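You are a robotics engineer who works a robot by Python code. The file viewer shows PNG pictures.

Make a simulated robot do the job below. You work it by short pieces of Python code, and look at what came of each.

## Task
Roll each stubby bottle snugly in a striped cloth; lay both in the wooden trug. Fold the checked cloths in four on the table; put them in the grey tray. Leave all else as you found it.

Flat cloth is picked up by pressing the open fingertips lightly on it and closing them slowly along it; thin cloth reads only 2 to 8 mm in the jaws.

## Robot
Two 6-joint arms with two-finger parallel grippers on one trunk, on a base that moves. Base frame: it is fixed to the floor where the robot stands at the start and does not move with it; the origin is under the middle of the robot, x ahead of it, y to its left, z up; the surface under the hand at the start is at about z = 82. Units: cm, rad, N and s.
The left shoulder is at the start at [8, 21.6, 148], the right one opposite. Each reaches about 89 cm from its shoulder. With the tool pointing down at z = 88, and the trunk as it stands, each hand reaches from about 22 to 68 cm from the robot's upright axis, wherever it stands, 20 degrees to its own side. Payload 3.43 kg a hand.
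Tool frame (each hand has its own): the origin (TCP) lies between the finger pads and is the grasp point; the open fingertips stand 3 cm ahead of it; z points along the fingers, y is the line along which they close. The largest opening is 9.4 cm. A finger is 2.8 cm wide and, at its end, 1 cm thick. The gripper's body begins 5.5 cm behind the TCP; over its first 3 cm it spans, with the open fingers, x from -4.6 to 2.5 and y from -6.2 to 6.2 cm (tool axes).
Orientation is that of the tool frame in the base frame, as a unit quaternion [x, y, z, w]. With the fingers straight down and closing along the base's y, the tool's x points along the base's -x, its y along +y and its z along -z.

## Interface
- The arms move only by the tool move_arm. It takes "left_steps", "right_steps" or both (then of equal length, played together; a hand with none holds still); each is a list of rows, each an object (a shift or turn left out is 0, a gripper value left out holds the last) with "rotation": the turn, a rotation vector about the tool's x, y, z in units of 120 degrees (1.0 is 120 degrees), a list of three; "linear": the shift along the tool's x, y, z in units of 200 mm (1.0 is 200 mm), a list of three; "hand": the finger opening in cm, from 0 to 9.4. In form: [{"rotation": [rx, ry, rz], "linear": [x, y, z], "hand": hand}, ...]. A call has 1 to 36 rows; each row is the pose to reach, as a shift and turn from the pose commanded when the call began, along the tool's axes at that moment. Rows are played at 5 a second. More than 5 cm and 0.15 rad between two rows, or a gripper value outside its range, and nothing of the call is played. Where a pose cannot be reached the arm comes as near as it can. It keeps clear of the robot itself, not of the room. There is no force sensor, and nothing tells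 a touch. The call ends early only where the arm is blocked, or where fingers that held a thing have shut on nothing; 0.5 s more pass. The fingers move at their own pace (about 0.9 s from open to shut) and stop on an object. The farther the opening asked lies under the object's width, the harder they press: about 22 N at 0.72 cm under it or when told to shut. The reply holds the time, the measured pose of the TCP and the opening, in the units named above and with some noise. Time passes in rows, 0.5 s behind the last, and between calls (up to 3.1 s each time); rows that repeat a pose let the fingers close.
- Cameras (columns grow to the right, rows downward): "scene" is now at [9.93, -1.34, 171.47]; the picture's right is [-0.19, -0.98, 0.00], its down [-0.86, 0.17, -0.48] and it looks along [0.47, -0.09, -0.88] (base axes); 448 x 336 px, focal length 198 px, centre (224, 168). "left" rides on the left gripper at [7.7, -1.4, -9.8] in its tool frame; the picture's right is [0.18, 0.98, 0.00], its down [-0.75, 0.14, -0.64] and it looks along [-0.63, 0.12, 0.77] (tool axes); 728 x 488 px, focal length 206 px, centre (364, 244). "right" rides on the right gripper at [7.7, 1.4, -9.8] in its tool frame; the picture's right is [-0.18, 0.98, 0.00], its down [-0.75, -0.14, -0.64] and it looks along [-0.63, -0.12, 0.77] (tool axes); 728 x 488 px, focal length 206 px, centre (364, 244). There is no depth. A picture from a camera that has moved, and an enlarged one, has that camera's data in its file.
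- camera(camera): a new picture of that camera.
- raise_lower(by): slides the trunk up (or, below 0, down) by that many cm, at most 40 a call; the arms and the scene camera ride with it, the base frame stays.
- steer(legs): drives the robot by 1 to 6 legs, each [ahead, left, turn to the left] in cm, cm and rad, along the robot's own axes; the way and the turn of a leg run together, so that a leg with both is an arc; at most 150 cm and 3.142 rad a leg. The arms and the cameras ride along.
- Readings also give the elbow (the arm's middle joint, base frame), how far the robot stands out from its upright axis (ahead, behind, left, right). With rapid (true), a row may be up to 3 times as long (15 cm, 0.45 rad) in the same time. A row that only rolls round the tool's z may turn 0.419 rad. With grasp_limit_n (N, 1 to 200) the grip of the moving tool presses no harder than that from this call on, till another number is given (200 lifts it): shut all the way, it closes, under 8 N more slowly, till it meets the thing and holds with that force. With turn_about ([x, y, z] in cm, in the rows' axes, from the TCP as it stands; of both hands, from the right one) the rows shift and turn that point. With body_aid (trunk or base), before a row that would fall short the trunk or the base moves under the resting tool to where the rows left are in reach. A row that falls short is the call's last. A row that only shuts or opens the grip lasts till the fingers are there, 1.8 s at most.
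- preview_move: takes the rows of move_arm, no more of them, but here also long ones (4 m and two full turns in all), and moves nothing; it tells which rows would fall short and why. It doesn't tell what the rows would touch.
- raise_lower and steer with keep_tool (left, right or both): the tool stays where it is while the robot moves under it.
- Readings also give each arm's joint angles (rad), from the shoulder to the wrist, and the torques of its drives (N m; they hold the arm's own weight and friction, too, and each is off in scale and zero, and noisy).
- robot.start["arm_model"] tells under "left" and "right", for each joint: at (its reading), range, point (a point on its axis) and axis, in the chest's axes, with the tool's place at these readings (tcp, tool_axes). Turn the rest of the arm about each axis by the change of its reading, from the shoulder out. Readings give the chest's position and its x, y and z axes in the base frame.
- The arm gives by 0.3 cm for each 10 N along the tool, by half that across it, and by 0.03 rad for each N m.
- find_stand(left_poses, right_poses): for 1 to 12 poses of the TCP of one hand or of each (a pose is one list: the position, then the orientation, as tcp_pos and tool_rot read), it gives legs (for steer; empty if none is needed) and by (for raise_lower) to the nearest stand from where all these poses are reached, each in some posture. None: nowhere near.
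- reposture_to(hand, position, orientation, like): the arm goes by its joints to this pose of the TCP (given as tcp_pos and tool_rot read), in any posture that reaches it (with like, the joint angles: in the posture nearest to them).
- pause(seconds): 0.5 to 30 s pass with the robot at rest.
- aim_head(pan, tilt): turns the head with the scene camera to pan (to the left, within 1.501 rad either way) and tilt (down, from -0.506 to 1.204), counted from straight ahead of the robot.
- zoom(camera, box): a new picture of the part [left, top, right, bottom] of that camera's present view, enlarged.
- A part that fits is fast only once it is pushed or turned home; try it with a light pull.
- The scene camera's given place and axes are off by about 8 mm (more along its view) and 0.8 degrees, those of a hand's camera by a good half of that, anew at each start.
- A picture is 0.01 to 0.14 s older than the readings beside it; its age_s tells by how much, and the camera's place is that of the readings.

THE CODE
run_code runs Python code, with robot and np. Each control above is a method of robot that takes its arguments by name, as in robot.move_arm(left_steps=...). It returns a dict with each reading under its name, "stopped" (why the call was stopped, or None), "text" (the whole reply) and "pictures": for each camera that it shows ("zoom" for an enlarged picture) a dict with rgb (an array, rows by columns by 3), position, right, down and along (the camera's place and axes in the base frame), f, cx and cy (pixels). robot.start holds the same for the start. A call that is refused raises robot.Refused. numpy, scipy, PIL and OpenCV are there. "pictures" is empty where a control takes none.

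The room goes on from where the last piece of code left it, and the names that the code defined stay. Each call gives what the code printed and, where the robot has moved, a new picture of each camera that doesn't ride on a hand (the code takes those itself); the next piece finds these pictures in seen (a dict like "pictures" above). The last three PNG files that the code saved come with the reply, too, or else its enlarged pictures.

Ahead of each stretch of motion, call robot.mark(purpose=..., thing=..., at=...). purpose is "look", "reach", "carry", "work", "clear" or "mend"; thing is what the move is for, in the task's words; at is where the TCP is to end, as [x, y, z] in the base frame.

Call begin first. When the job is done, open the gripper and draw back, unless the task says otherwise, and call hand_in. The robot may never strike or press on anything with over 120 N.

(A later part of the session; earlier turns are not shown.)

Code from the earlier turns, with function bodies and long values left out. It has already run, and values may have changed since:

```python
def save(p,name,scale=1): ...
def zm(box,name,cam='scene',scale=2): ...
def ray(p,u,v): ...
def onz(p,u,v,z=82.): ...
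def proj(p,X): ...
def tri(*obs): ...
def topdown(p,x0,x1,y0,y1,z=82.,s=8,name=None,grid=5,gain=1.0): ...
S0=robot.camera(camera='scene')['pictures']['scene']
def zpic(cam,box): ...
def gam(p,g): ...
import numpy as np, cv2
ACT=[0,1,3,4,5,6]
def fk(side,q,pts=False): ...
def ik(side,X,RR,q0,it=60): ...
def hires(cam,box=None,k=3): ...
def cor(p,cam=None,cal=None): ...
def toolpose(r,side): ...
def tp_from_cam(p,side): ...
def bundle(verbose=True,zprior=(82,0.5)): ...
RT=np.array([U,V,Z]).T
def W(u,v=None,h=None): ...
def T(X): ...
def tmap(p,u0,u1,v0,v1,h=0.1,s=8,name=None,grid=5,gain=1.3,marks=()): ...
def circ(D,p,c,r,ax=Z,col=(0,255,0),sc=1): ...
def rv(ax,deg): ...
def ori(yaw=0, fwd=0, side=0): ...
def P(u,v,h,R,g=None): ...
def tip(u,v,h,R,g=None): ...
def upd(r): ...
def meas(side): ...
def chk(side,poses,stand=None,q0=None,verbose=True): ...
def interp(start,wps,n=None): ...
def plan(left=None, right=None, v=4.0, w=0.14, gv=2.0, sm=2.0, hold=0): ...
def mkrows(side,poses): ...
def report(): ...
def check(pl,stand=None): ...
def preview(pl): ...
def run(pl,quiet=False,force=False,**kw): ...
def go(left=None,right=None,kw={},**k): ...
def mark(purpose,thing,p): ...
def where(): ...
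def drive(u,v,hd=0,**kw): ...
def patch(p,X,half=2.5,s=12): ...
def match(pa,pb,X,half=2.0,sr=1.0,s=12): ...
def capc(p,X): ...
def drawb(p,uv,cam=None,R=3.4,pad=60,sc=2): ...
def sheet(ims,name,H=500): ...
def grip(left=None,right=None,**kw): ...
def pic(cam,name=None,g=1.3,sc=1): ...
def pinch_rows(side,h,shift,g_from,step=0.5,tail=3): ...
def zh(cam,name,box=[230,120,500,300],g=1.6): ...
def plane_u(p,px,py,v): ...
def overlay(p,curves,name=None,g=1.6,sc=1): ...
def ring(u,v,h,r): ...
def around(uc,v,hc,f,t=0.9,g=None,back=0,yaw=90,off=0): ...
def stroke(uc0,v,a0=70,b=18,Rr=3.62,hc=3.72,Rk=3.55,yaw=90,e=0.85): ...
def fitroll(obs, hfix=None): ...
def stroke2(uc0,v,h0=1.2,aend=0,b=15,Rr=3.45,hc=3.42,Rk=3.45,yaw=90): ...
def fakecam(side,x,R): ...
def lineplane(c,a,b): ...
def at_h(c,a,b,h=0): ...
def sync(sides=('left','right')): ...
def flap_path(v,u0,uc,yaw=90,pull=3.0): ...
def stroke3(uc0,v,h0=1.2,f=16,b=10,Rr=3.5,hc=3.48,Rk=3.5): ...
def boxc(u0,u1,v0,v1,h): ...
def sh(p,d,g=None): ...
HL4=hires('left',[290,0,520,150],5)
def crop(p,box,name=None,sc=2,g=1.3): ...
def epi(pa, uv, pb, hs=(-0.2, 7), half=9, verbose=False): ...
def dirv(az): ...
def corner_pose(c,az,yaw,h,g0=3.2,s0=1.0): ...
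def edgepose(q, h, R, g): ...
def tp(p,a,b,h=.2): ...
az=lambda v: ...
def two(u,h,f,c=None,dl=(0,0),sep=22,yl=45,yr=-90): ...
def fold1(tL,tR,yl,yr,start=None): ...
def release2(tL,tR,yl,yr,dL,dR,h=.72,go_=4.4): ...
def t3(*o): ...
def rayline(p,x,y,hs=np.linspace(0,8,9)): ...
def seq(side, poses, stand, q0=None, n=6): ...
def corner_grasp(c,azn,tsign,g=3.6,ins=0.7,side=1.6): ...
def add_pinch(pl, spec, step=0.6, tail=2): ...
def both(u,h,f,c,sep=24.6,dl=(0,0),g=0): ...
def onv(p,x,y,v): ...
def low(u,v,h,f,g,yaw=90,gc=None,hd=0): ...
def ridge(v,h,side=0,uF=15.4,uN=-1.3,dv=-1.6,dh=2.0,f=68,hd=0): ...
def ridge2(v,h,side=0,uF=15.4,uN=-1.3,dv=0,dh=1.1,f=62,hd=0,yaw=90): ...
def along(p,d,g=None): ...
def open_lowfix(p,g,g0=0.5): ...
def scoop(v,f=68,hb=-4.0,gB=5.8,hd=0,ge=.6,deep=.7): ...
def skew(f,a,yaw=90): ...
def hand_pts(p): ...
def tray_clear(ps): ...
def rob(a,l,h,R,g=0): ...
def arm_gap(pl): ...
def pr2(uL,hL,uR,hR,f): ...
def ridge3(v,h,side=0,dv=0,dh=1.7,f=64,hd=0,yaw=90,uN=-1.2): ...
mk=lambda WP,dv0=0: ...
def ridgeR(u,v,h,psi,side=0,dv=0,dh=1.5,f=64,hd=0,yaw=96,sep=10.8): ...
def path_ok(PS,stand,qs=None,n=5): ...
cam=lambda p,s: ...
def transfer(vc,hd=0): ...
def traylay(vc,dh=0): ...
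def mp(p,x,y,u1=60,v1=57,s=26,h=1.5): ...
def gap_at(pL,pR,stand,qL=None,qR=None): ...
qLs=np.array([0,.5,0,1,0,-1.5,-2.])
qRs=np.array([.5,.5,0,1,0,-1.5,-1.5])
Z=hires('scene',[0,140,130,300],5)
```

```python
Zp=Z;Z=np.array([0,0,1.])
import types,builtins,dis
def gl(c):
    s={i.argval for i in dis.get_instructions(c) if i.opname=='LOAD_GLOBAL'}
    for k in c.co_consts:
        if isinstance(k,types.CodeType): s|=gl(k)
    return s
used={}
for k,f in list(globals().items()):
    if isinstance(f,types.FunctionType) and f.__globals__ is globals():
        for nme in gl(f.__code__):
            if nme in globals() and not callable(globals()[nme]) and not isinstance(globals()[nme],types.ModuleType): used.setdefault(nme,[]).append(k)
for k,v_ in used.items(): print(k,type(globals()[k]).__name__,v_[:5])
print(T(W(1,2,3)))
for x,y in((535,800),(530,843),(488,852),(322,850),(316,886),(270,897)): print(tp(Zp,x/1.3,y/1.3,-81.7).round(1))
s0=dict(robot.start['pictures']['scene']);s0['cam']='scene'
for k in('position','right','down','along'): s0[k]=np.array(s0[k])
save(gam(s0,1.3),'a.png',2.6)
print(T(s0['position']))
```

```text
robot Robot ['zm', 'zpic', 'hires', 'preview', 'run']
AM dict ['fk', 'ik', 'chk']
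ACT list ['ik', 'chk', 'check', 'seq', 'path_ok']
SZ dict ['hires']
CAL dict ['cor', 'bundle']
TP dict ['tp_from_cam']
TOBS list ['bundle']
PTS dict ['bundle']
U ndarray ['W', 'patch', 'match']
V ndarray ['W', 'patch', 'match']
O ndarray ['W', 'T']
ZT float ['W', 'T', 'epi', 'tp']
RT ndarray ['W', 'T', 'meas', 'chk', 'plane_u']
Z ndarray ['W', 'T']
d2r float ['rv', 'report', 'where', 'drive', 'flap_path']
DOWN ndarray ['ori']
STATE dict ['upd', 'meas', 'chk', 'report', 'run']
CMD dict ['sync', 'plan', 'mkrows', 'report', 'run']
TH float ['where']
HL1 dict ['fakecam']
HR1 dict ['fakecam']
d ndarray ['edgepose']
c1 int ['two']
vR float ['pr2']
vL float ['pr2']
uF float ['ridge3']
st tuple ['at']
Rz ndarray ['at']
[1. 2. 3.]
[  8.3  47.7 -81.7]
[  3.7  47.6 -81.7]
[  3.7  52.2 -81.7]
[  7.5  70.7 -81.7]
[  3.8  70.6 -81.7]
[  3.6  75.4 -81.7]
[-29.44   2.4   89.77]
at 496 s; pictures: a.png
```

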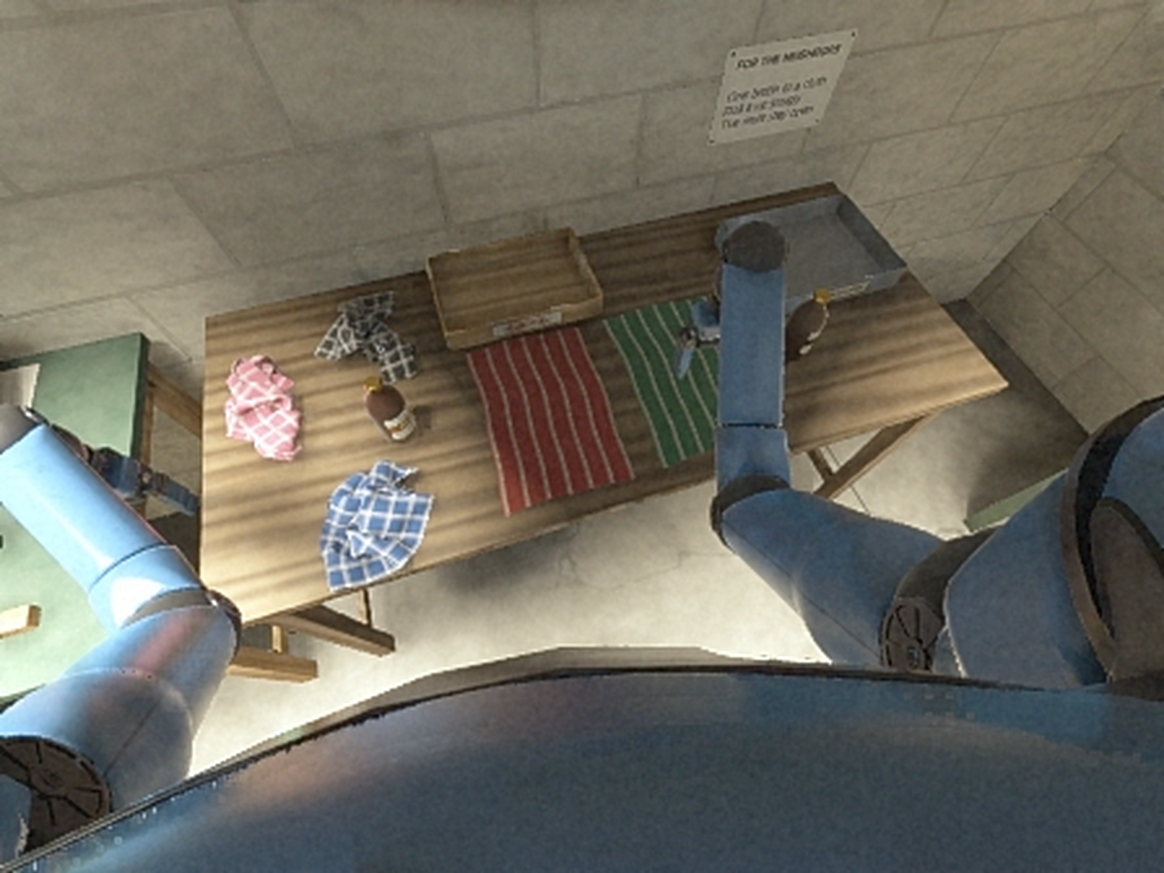

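```python
stP=(-30,28,130,0)
vL_=tip(38.5,47,15,rv([0,0,1],-40)@ori(-90,14),3);vR_=tip(26,33,13,ori(95,8,5),3)
print(gap_at(vL_,vR_,stP,qLs,qRs),gap_at(tip(41.5,47.8,3.5,rv([0,0,1],-46)@ori(-90,14),3),tip(29,37.6,.6,ori(180,10,10),3),stP,qLs,qRs))
u0,v0,H0,_=where();off=np.array([u0-stP[0],v0-stP[1],H0-stP[2]])
a_=sh(vL_,off);b_=sh(vR_,off)
pl=plan([a_],[b_],v=3.6)
check(pl);print(min(arm_gap(pl)));preview(pl)
```

```text
(19.1, [(0.0, 0.07, array([ 0.02,  0.74,  1.38,  0.17, -1.94, -2.21]), array([ 5., 50., 24.])), (1.0, 0.0, array([-0.5 ,  0.59,  1.61,  0.01, -2.01, -1.15]), array([-2., 18., 20.]))]) (18.0, [(0.01, 0.43, array([ 0.04,  0.76,  0.98,  0.18, -1.57, -2.4 ]), array([ 6., 51., 25.])), (0.0, 0.41, array([-0.52,  0.56,  1.24,  0.06, -1.57, -2.6 ]), array([-3., 18., 20.]))])
left 10 rows; max err 0.01 min margin 0.06 min elbow h 28 max dq 0.11 q end [ 0.02  0.74  1.38  0.17 -1.94 -2.21]
right 10 rows; max err 1.00 min margin 0.00 min elbow h 29 max dq 0.12 q end [-0.5   0.59  1.61  0.01 -2.01 -1.15]
19.1
right hand would fall short: row 9, 10 (row 9: joint 5 at its end (1 is at the shoulder); short by 0.6 cm and 0.017 rad; no clear posture reaches the last pose from here; it does with the base -7.1 cm ahead and 7.1 to the left; it does with the tool turned by [0.052, -0.262, -0.017] rad about the base axes; with body_aid the robot looks for a place from which the rows are in reach)
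at 496 s; pictures: scene
```

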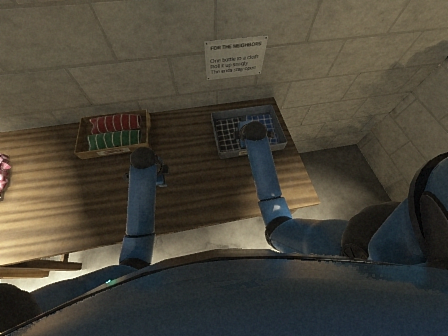

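```python
stP=(-30,28,133,0)
vL_=tip(38.5,47,15,rv([0,0,1],-40)@ori(-90,14),3);vR_=tip(27,33,12,ori(95,16,5),3)
print(gap_at(vL_,vR_,stP,qLs,qRs),gap_at(tip(41.5,47.8,3.5,rv([0,0,1],-46)@ori(-90,14),3),tip(29,37.6,.6,ori(180,10,10),3),stP,qLs,qRs))
u0,v0,H0,_=where();off=np.array([u0-stP[0],v0-stP[1],H0-stP[2]])
pl=plan([sh(vL_,off)],[sh(vR_,off)],v=3.6)
r=robot.preview_move(**{s+'_steps':mkrows(s,ps[:36]) for s,ps in pl.items()});print(r['text'][:500])
if 'every row' in r['text']:
    mark('reach','pink checked cloth',vL_[0])
    run(pl)
    drive(stP[0]-.3,stP[1],0)
    r=robot.raise_lower(by=float(stP[2]-where()[2]));upd(r);sync();print(where());report()
    S=hires('scene',[110,60,260,200],6);save(gam(S,1.2),'s.png')
    L=pic('left','l.png',1.2,1.5);R_=pic('right','r.png',1.2,1.5)
```

```text
(19.1, [(0.0, 0.14, array([ 0.02,  0.71,  1.35,  0.17, -1.87, -2.22]), array([ 4., 50., 26.])), (0.0, 0.17, array([-0.52,  0.49,  1.64, -0.07, -1.84, -1.15]), array([-5., 17., 21.]))]) (18.2, [(0.0, 0.53, array([ 0.04,  0.76,  0.88,  0.18, -1.48, -2.41]), array([ 6., 51., 28.])), (0.0, 0.4, array([-0.52,  0.56,  1.16,  0.06, -1.48, -2.6 ]), array([-3., 18., 22.]))])
every row is in reach
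left 10 rows; max err 0.01 min margin 0.12 min elbow h 28 max dq 0.11 q end [ 0.02  0.71  1.35  0.17 -1.87 -2.22]
right 10 rows; max err 0.00 min margin 0.17 min elbow h 29 max dq 0.09 q end [-0.52  0.49  1.64 -0.07 -1.84 -1.15]
clock 498.5
left tcp [ 38.4  -32.52  30.74] d [ 0.05 -0.04 -0.12] drot [0.1 0.  0.3] grip 2.99 tq [-2.04, 17.75, -0.67, 7.4, 0.07, 0.15, 0.07]
right tcp [ 26.67 -47.27  27.69] d [ 0.09 -0.06 -0.13] drot [ 0.1  0.1 -0.1] grip 3.16 tq [0.32, 19.27, 1.88, 7.11, -0.04, 0.15, -0.14]
stopped None now [-29.95  29.35 145.95  -0.45] [72.0, 38.0, 38.0, 37.0]
(np.float64(-29.965595798648025), np.float64(29.071171933734302), np.float64(132.97), np.float64(-0.45061575735953696))
left tcp [38.3  48.   17.84] d [-0.04  0.04 -0.07] drot [0. 0. 0.] grip 2.99 tq [-2.29, 17.71, -0.7, 6.72, 0.16, 0.2, -0.06]
right tcp [26.37 33.32 14.78] d [-0.04  0.   -0.07] drot [0. 0. 0.] grip 3.16 tq [-0.03, 19.08, 1.77, 6.54, -0.12, 0.13, -0.05]
at 505 s; pictures: scene, s.png, l.png, r.png
```

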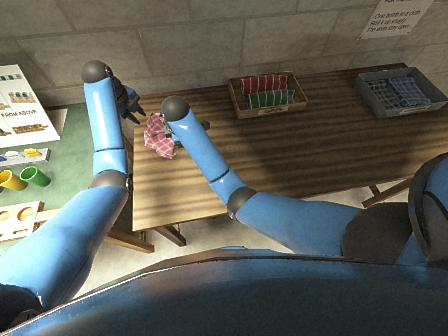

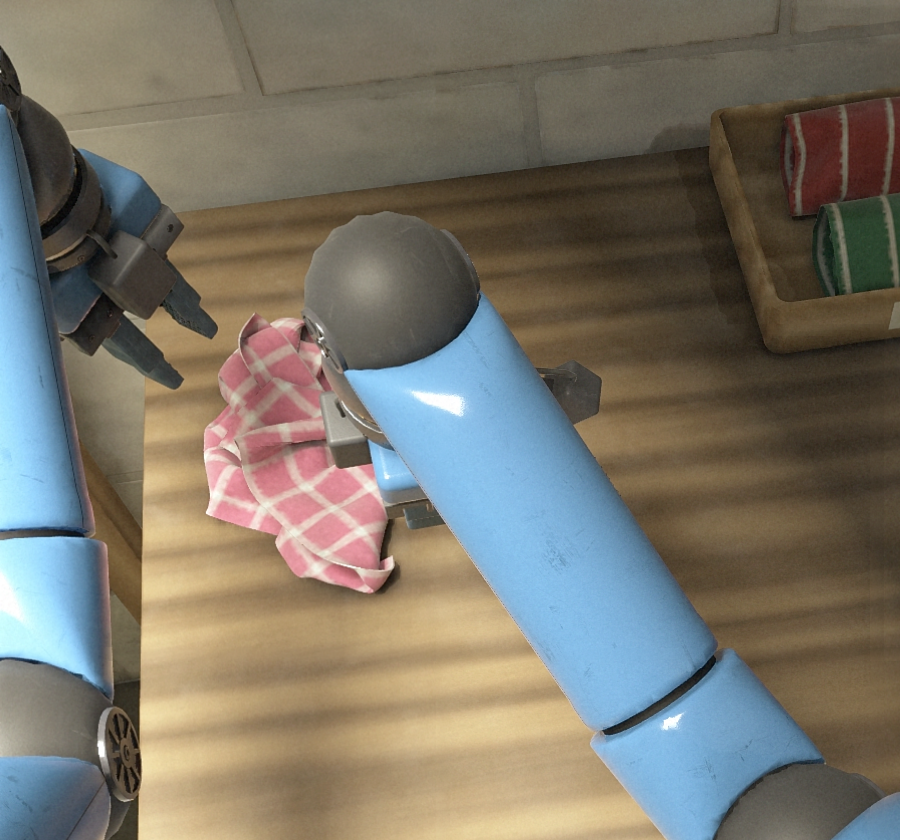

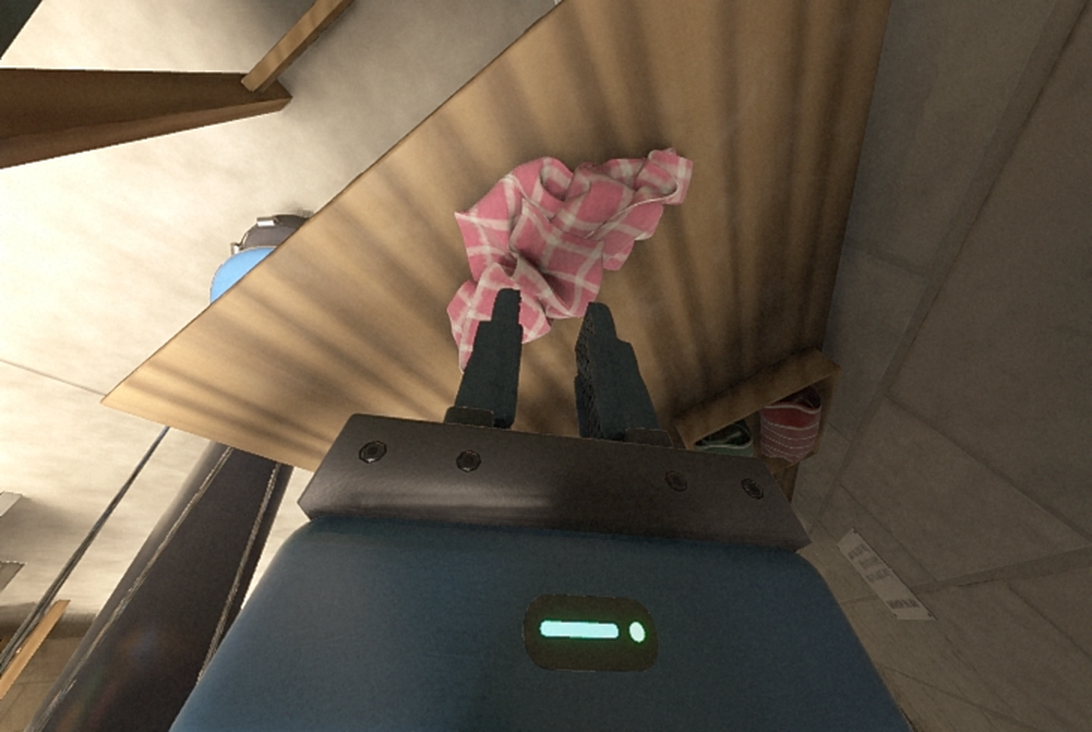

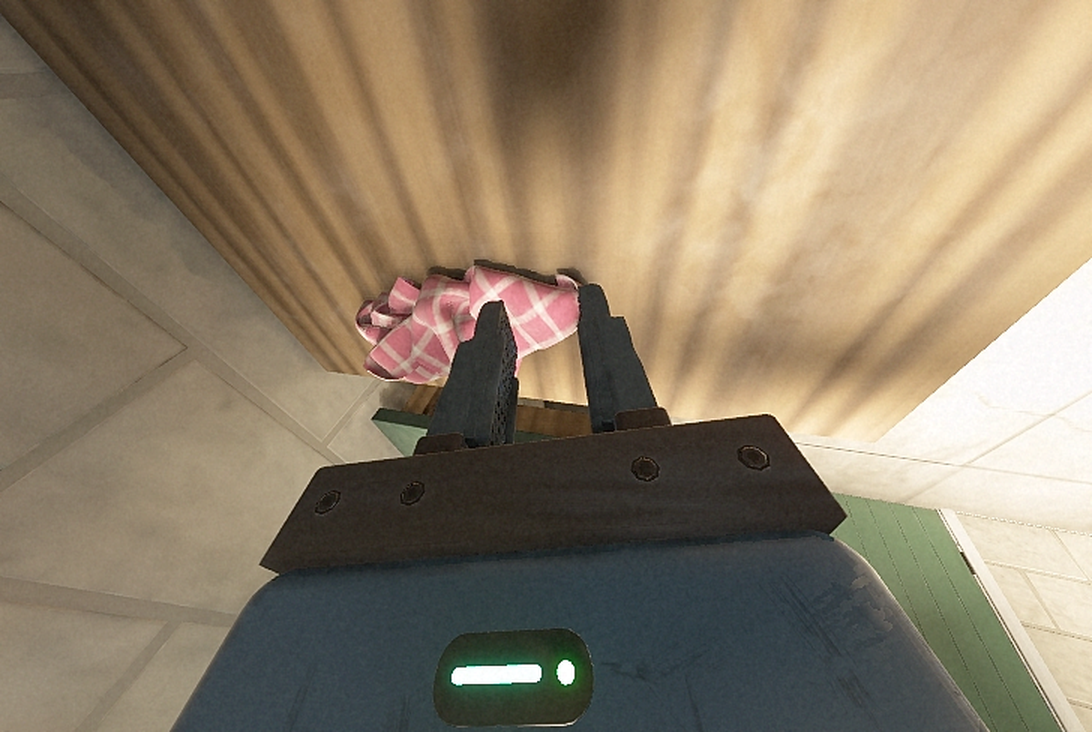

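```python
PL=hires('left',[285,90,475,255],6);save(gam(PL,1.15),'l.png')
PR=hires('right',[230,160,410,265],6);save(gam(PR,1.0),'r.png')
PSn=hires('scene',[136,106,184,164],6);save(gam(PSn,1.1),'s.png',3)
```

```text
at 505 s; pictures: l.png, r.png, s.png
```

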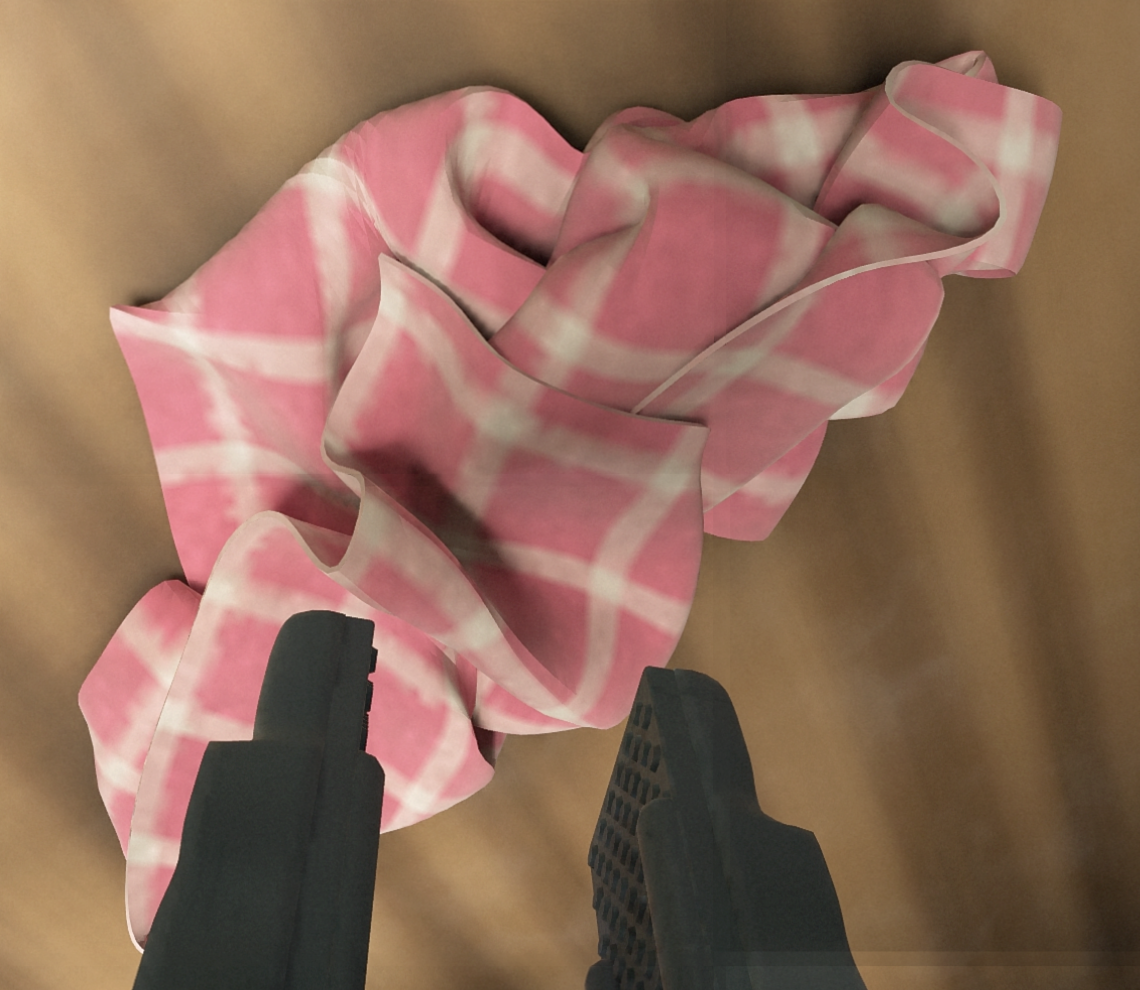

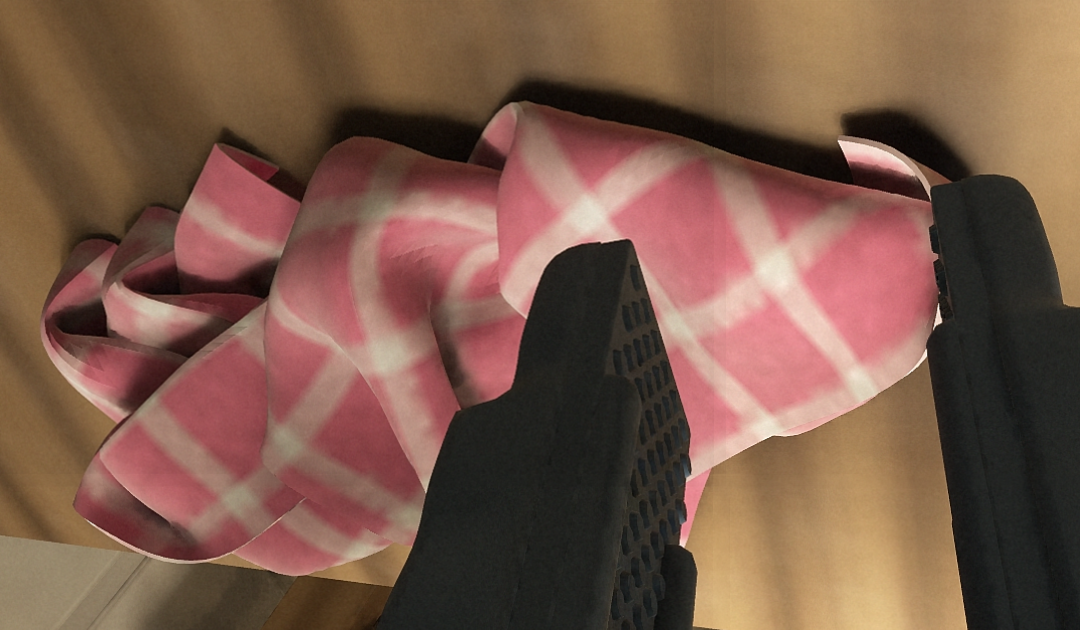

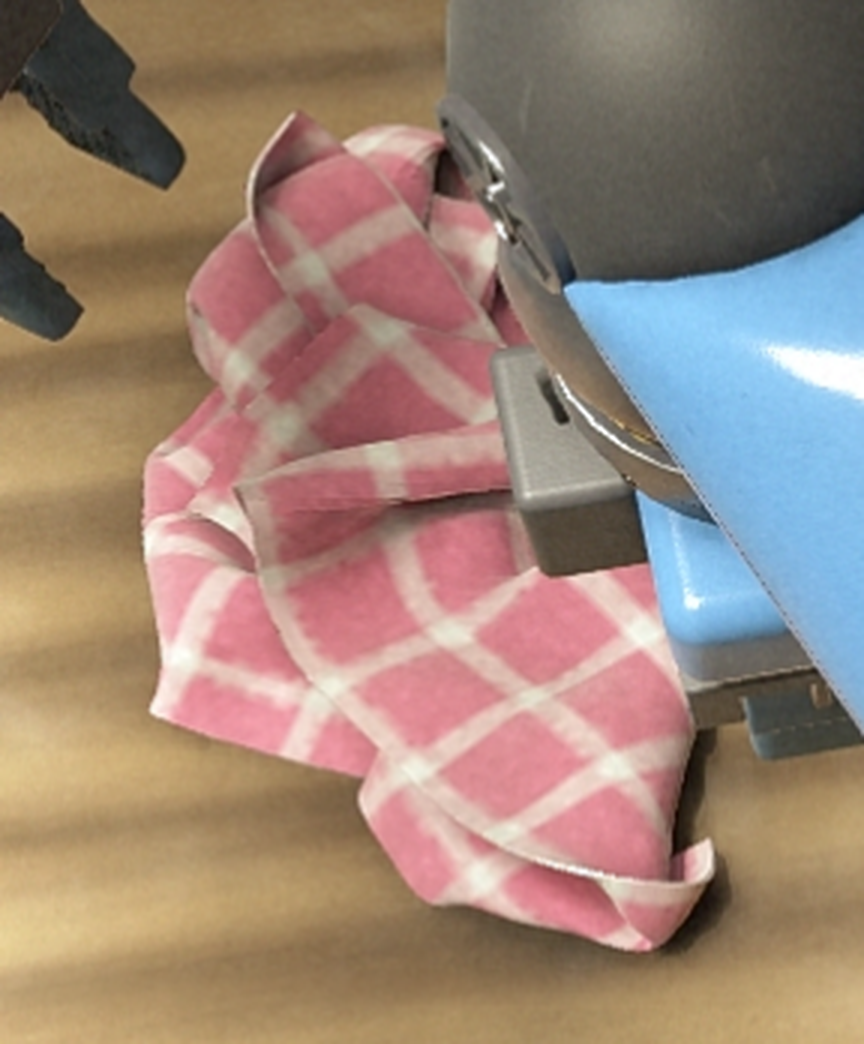

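```python
print('Q',t3((PL,381,254),(HL4,497,635)),t3((PL,381,254),(PSn,192/3,511/3)))
print('pleat',t3((PL,335,570),(HL4,541,577),(PSn,235/3,487/3)))
print('K',t3((PL,705,427),(HL4,350,485),(PSn,360/3,305/3)))
print('X1',t3((PL,500,418),(HL4,460,545),(PSn,285/3,425/3)))
print('X0',t3((PL,395,300),(HL4,505,615)))
print('valley',t3((PL,326,445),(HL4,530,580)))
print('hem trough',t3((PL,270,512),(HL4,603,553),(PSn,258/3,570/3)))
print('X under',t3((PL,570,340),(HL4,412,585),(PSn,237/3,368/3)))
print('P1',t3((PL,111,309),(HL4,650,656),(PSn,152/3,710/3)))
print('P2',t3((PR,838,138),(HL4,918,24),(PSn,709/3,839/3)))
print('cross',t3((PR,775,268),(HL4,862,130),(PSn,612/3,770/3)))
print('cross2',t3((PR,590,213),(HL4,690,122),(PSn,643/3,636/3)))
PL2=hires('left',[320,110,410,200],6);save(gam(PL2,1.15),'l.png',2)
PR2=hires('right',[350,165,410,230],6);save(gam(PR2,1.0),'r.png',2.5)
```

```text
Q (array([40.8, 49.1,  3.3]), [0.04, 0.04]) (array([40.8, 48.8,  2.7]), [0.04, 0.04])
pleat (array([37.7, 46.6,  7.3]), [0.36, 0.55, 0.29])
K (array([44.3, 44. ,  5.4]), [0.07, 0.2, 0.15])
X1 (array([41.2, 46. ,  4.9]), [0.13, 0.14, 0.15])
X0 (array([40.5, 48.4,  3.5]), [0.06, 0.06])
valley (array([38.7, 47.4,  5.3]), [0.48, 0.48])
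hem trough (array([36.9, 46.9,  4.8]), [0.3, 0.13, 0.21])
X under (array([42.8, 46.9,  5.5]), [0.03, 0.08, 0.06])
P1 (array([36.1, 50.5,  1.2]), [0.06, 0.15, 0.15])
P2 (array([30. , 37.5,  1. ]), [0.15, 0.1, 0.18])
cross (array([31. , 39.2,  3.2]), [0.13, 0.11, 0.13])
cross2 (array([34.9, 38.3,  2.9]), [0.15, 0.12, 0.14])
at 505 s; pictures: l.png, r.png
```

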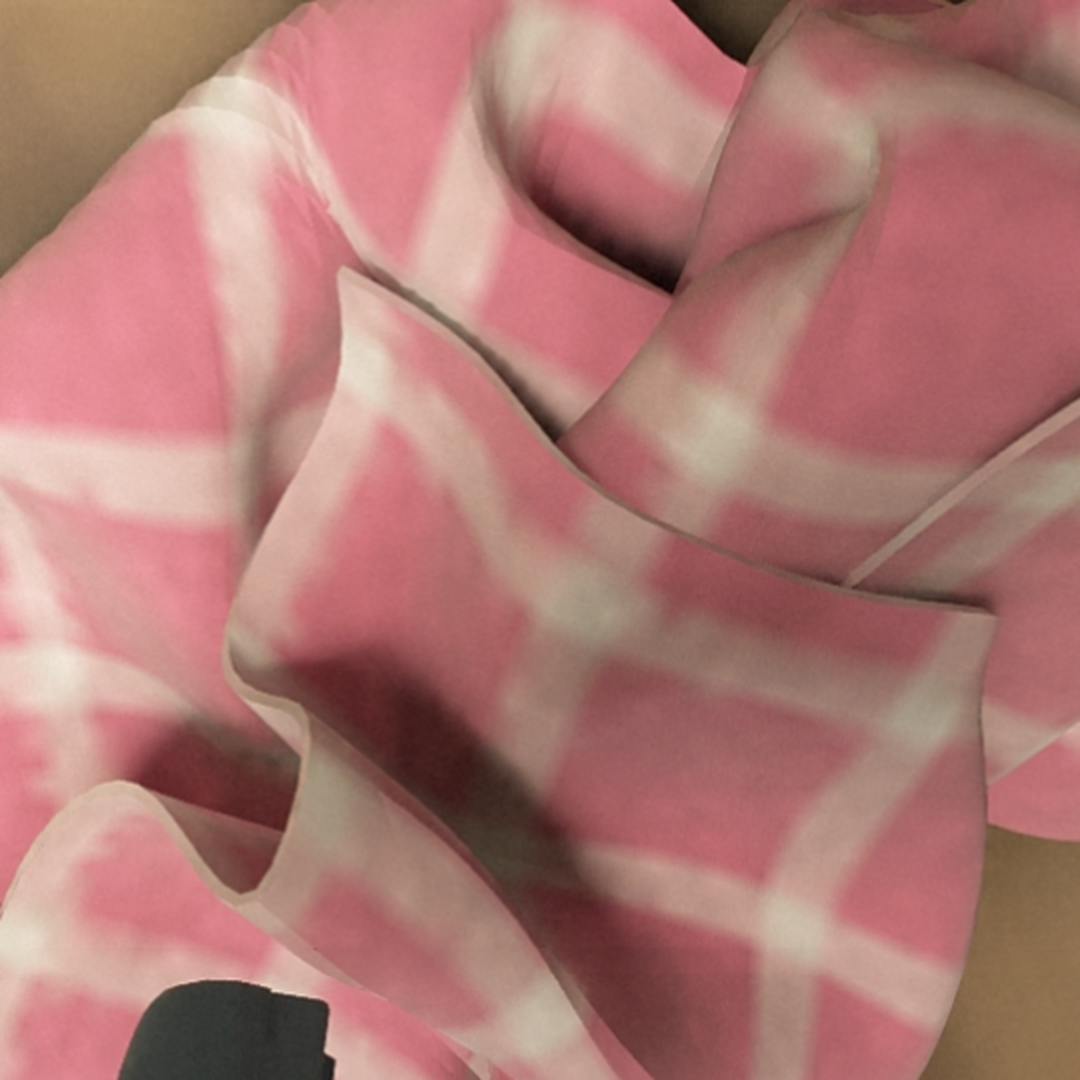

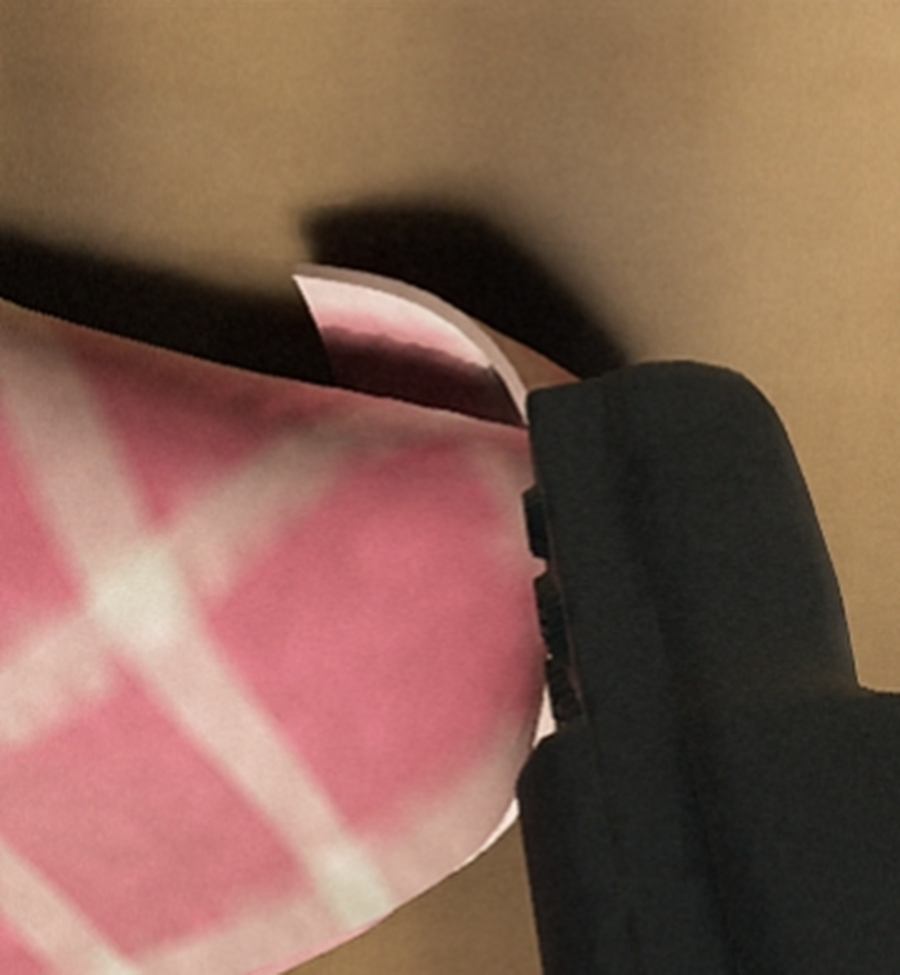

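```python
aL=tip(38,46.3,10.8,ori(-90,10,-4),3.0);aR=tip(29.6,33.3,5.2,ori(180,0,36),2.8)
pl=plan([aL],[aR],v=2.5)
check(pl);print(min(arm_gap(pl)))
r=robot.preview_move(**{s+'_steps':mkrows(s,ps[:36]) for s,ps in pl.items()});print(r['text'][:500])
if 'every row' in r['text']:
    mark('reach','pink checked cloth',aL[0])
    run(pl)
    PL3=hires('left',[270,90,470,270],5);save(gam(PL3,1.15),'l.png')
    PR3=hires('right',[250,110,450,280],5);save(gam(PR3,1.1),'r.png')
```

```text
left 13 rows; max err 0.01 min margin 0.14 min elbow h 25 max dq 0.07 q end [-0.04  0.66  1.31  0.06 -1.79 -1.5 ]
right 13 rows; max err 0.01 min margin 0.16 min elbow h 20 max dq 0.17 q end [-0.24  0.52  1.24  0.61 -1.6  -2.84]
19.4
every row is in reach
left 13 rows; max err 0.01 min margin 0.14 min elbow h 25 max dq 0.07 q end [-0.04  0.66  1.31  0.06 -1.79 -1.5 ]
right 13 rows; max err 0.01 min margin 0.16 min elbow h 20 max dq 0.17 q end [-0.24  0.52  1.24  0.61 -1.6  -2.84]
clock 509.1
left tcp [37.45 46.56 13.66] d [-0.03  0.05 -0.09] drot [-0.1 -0.1  0.1] grip 2.99 tq [-1.87, 17.53, -0.71, 6.9, 0.06, 0.03, -0.06]
right tcp [29.63 31.56  7.5 ] d [ 0.03  0.02 -0.13] drot [0.1 0.  0.1] grip 2.86 tq [-0.06, 20.55, 1.88, 7.27, 0.84, 0.02, -0.07]
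at 509 s; pictures: scene, l.png, r.png
```

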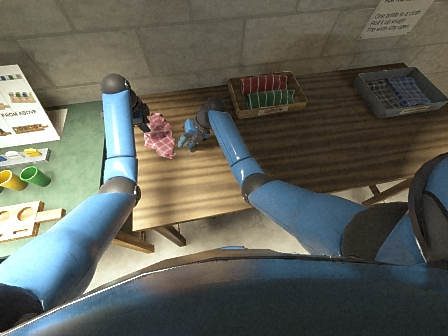

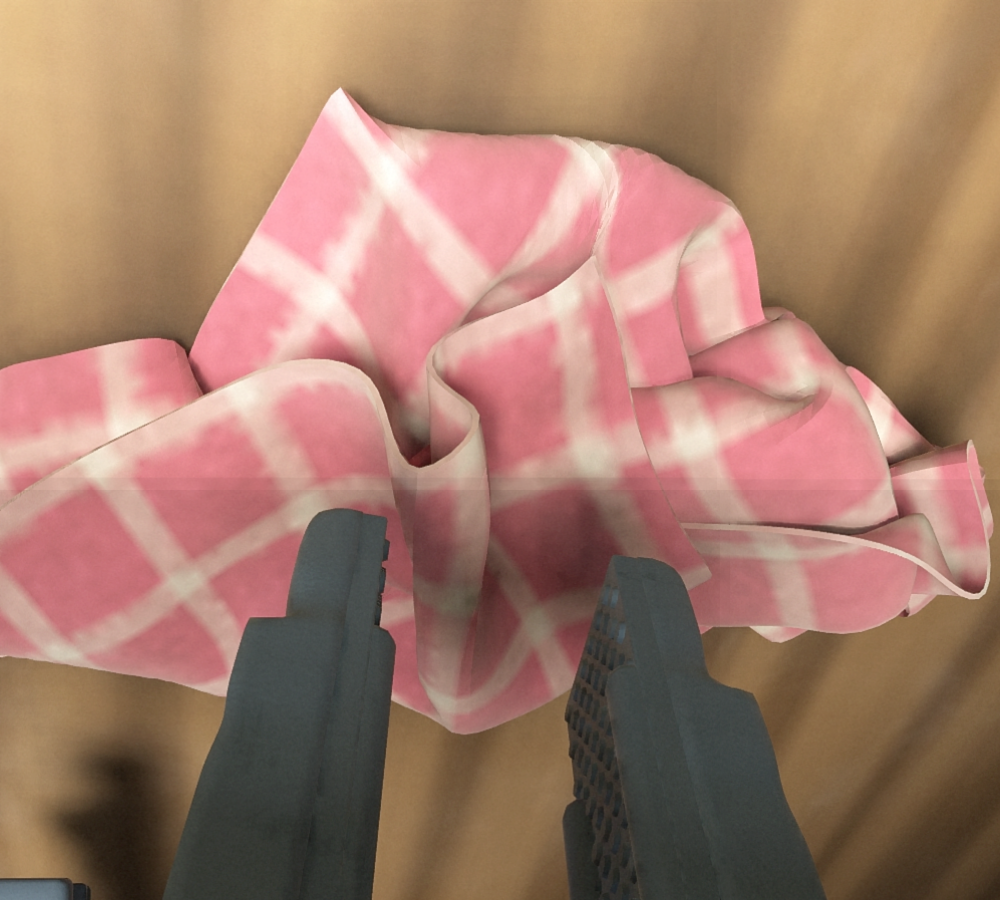

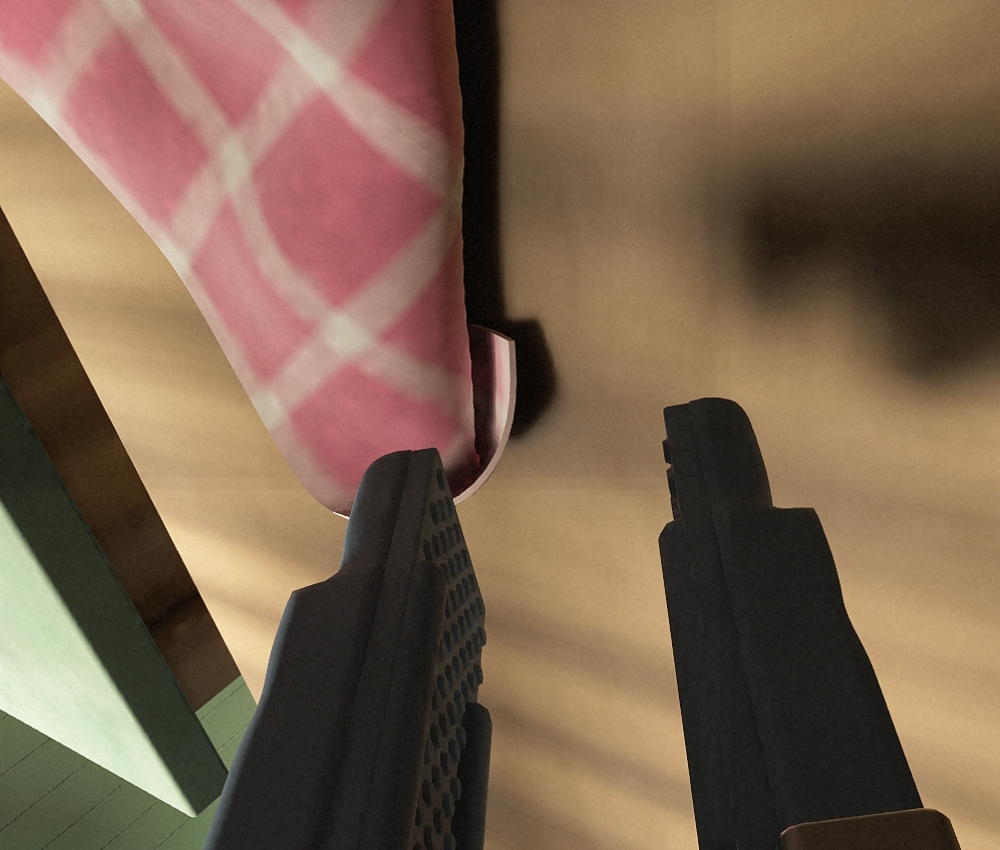

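```python
print('top',t3((PL,335,570),(PL3,418,466),(PSn,235/3,487/3)))
print('top2',t3((PL,335,570),(PL3,418,466)))
print('shoulder',t3((PL,362,482),(PL3,478,415)))
print('valley',t3((PL,325,445),(PL3,429,365)))
print('Q',t3((PL,381,254),(PL3,596,256)))
print('cross on pleat',t3((PL,478,630),(PL3,452,592),(PSn,385/3,460/3)))
print('cross near',t3((PL,225,592),(PL3,250,400),(PSn,272/3,580/3)))
print('cross near2',t3((PL3,325,505),(PSn,395/3,535/3)))
print('X1',t3((PL,500,418),(PL3,598,462)))
g=[[[u,46.5,h] for u in (35,41)] for h in (3,4,5,6,7)]+[[[u,46.5,h] for h in (3,7)] for u in range(35,42)]
overlay(PL3,g,'l.png',1.15)
```

```text
top (array([37.4, 46.6,  7.1]), [0.06, 0.11, 0.17])
top2 (array([37.3, 46.6,  7.1]), [0.02, 0.02])
shoulder (array([38.5, 47.1,  5.9]), [0.0, 0.0])
valley (array([38.1, 46.8,  3.2]), [0.11, 0.11])
Q (array([40.8, 49. ,  3.2]), [0.02, 0.02])
cross on pleat (array([38.7, 43.3,  5.9]), [0.03, 0.05, 0.04])
cross near (array([35.2, 46.5,  5.7]), [0.25, 0.59, 0.69])
cross near2 (array([36.7, 43.8,  4.8]), [0.7, 0.7])
X1 (array([41.1, 46.2,  5.4]), [0.09, 0.09])
at 509 s; pictures: l.png
```

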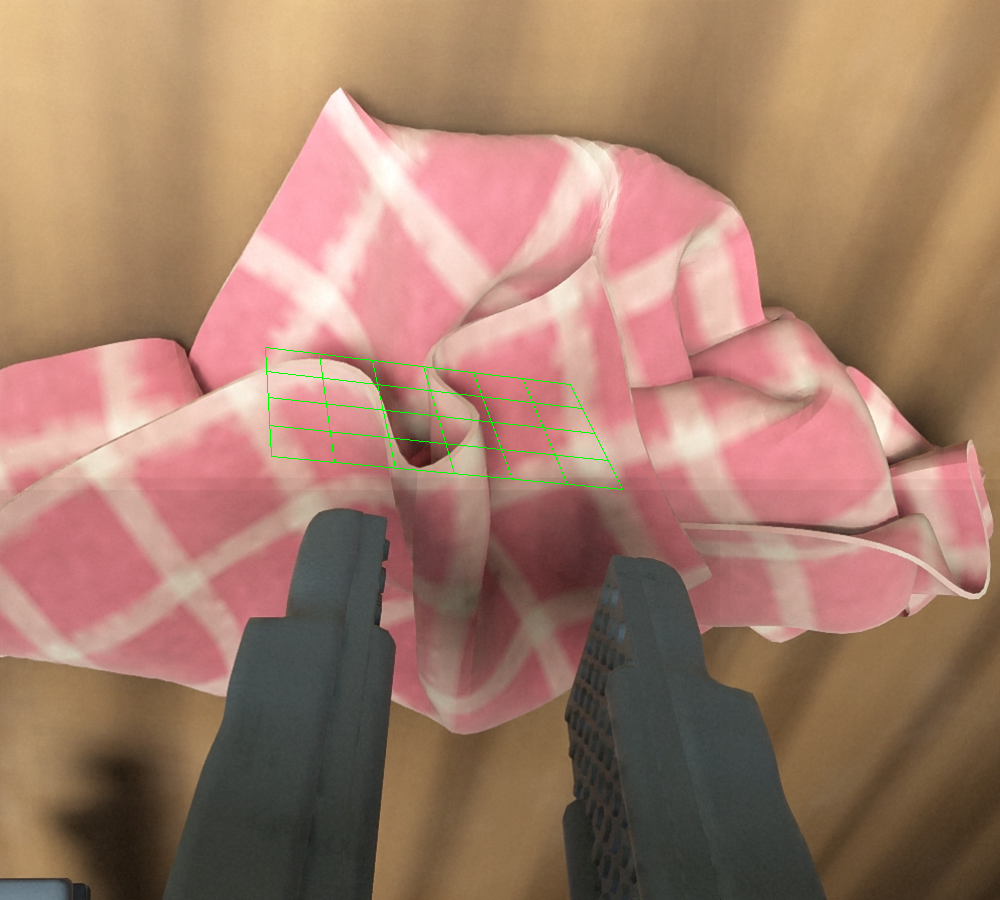

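```python
gL=tip(37.9,45.7,5.1,ori(-90,9,-4),3.1)
mark('reach','pink checked cloth',gL[0])
pl=plan([gL,sh(gL,[0,0,0],0)],None,v=1.8,gv=.7,sm=1.0,hold=2)
run(pl,grasp_limit_n=15)
PL3=hires('left',[270,90,470,270],5);save(gam(PL3,1.15),'l.png')
```

```text
left 11 rows; max err 0.01 min margin 0.23 min elbow h 24 max dq 0.04 q end [-0.05  0.63  1.18  0.06 -1.65 -1.5 ]
clock 517.2
left tcp [37.46 45.91  7.95] d [ 0.03  0.01 -0.11] drot [ 0.1 -0.   0.2] grip 0.31 tq [-2.08, 17.34, -0.7, 7.82, 0.03, 0.02, 0.02]
right tcp [29.63 31.56  7.49] d [ 0.03  0.02 -0.14] drot [0.1 0.  0.1] grip 2.86 tq [0.04, 20.85, 1.96, 7.34, 0.9, 0.0, -0.09]
at 517 s; pictures: scene, l.png
```

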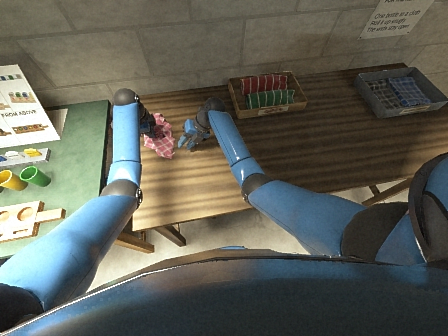

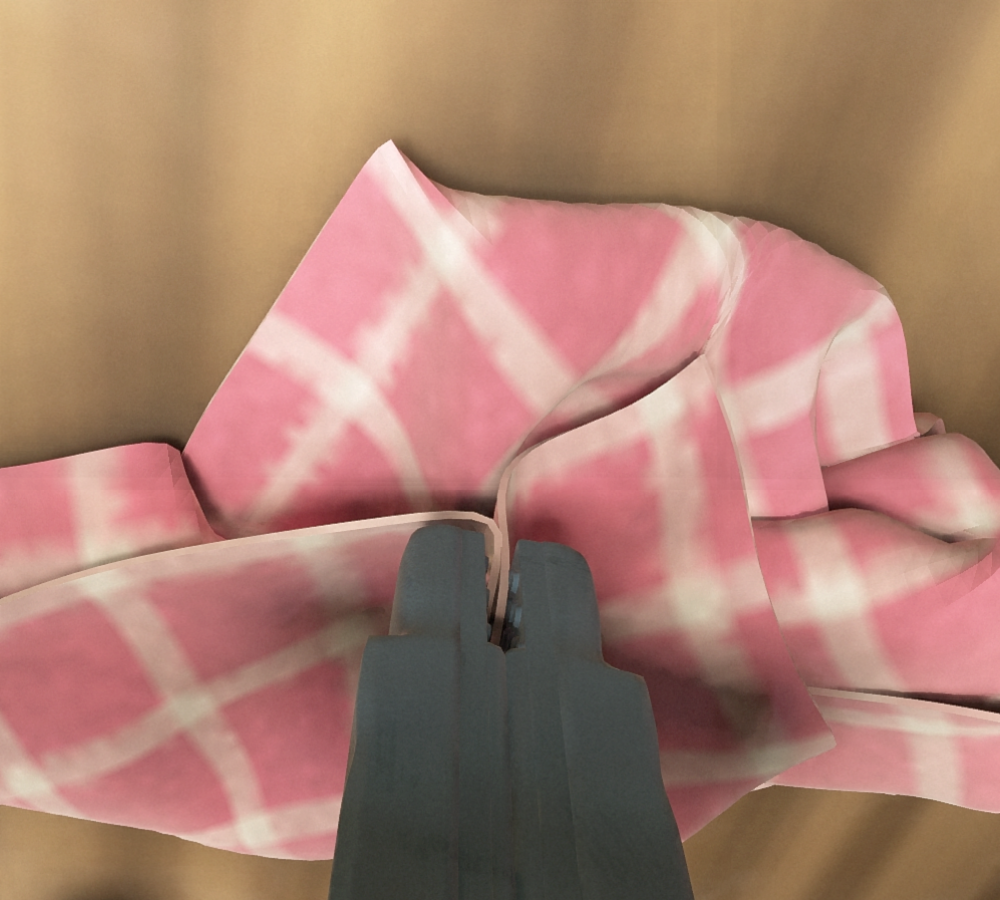

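```python
mark('work','pink checked cloth',(37.4,45.9,25))
r=robot.raise_lower(by=17.0);upd(r);sync();print(where());report()
S=hires('scene',[120,90,230,200],6);save(gam(S,1.2),'s.png',1.5)
L=pic('left','l.png',1.2,1.5);R_=pic('right','r.png',1.2,1.5)
```

```text
(np.float64(-29.913468688816607), np.float64(29.0846909729244), np.float64(149.96), np.float64(-0.45061575735953696))
left tcp [37.48 46.   24.89] d [-0.04  0.04 -0.07] drot [0. 0. 0.] grip 0.31 tq [-1.95, 17.54, -0.62, 7.68, 0.04, -0.04, -0.01]
right tcp [29.63 31.55 24.42] d [-0.04  0.   -0.07] drot [0. 0. 0.] grip 2.86 tq [0.17, 21.44, 1.94, 7.48, 0.91, -0.06, -0.05]
at 521 s; pictures: scene, s.png, l.png, r.png
```

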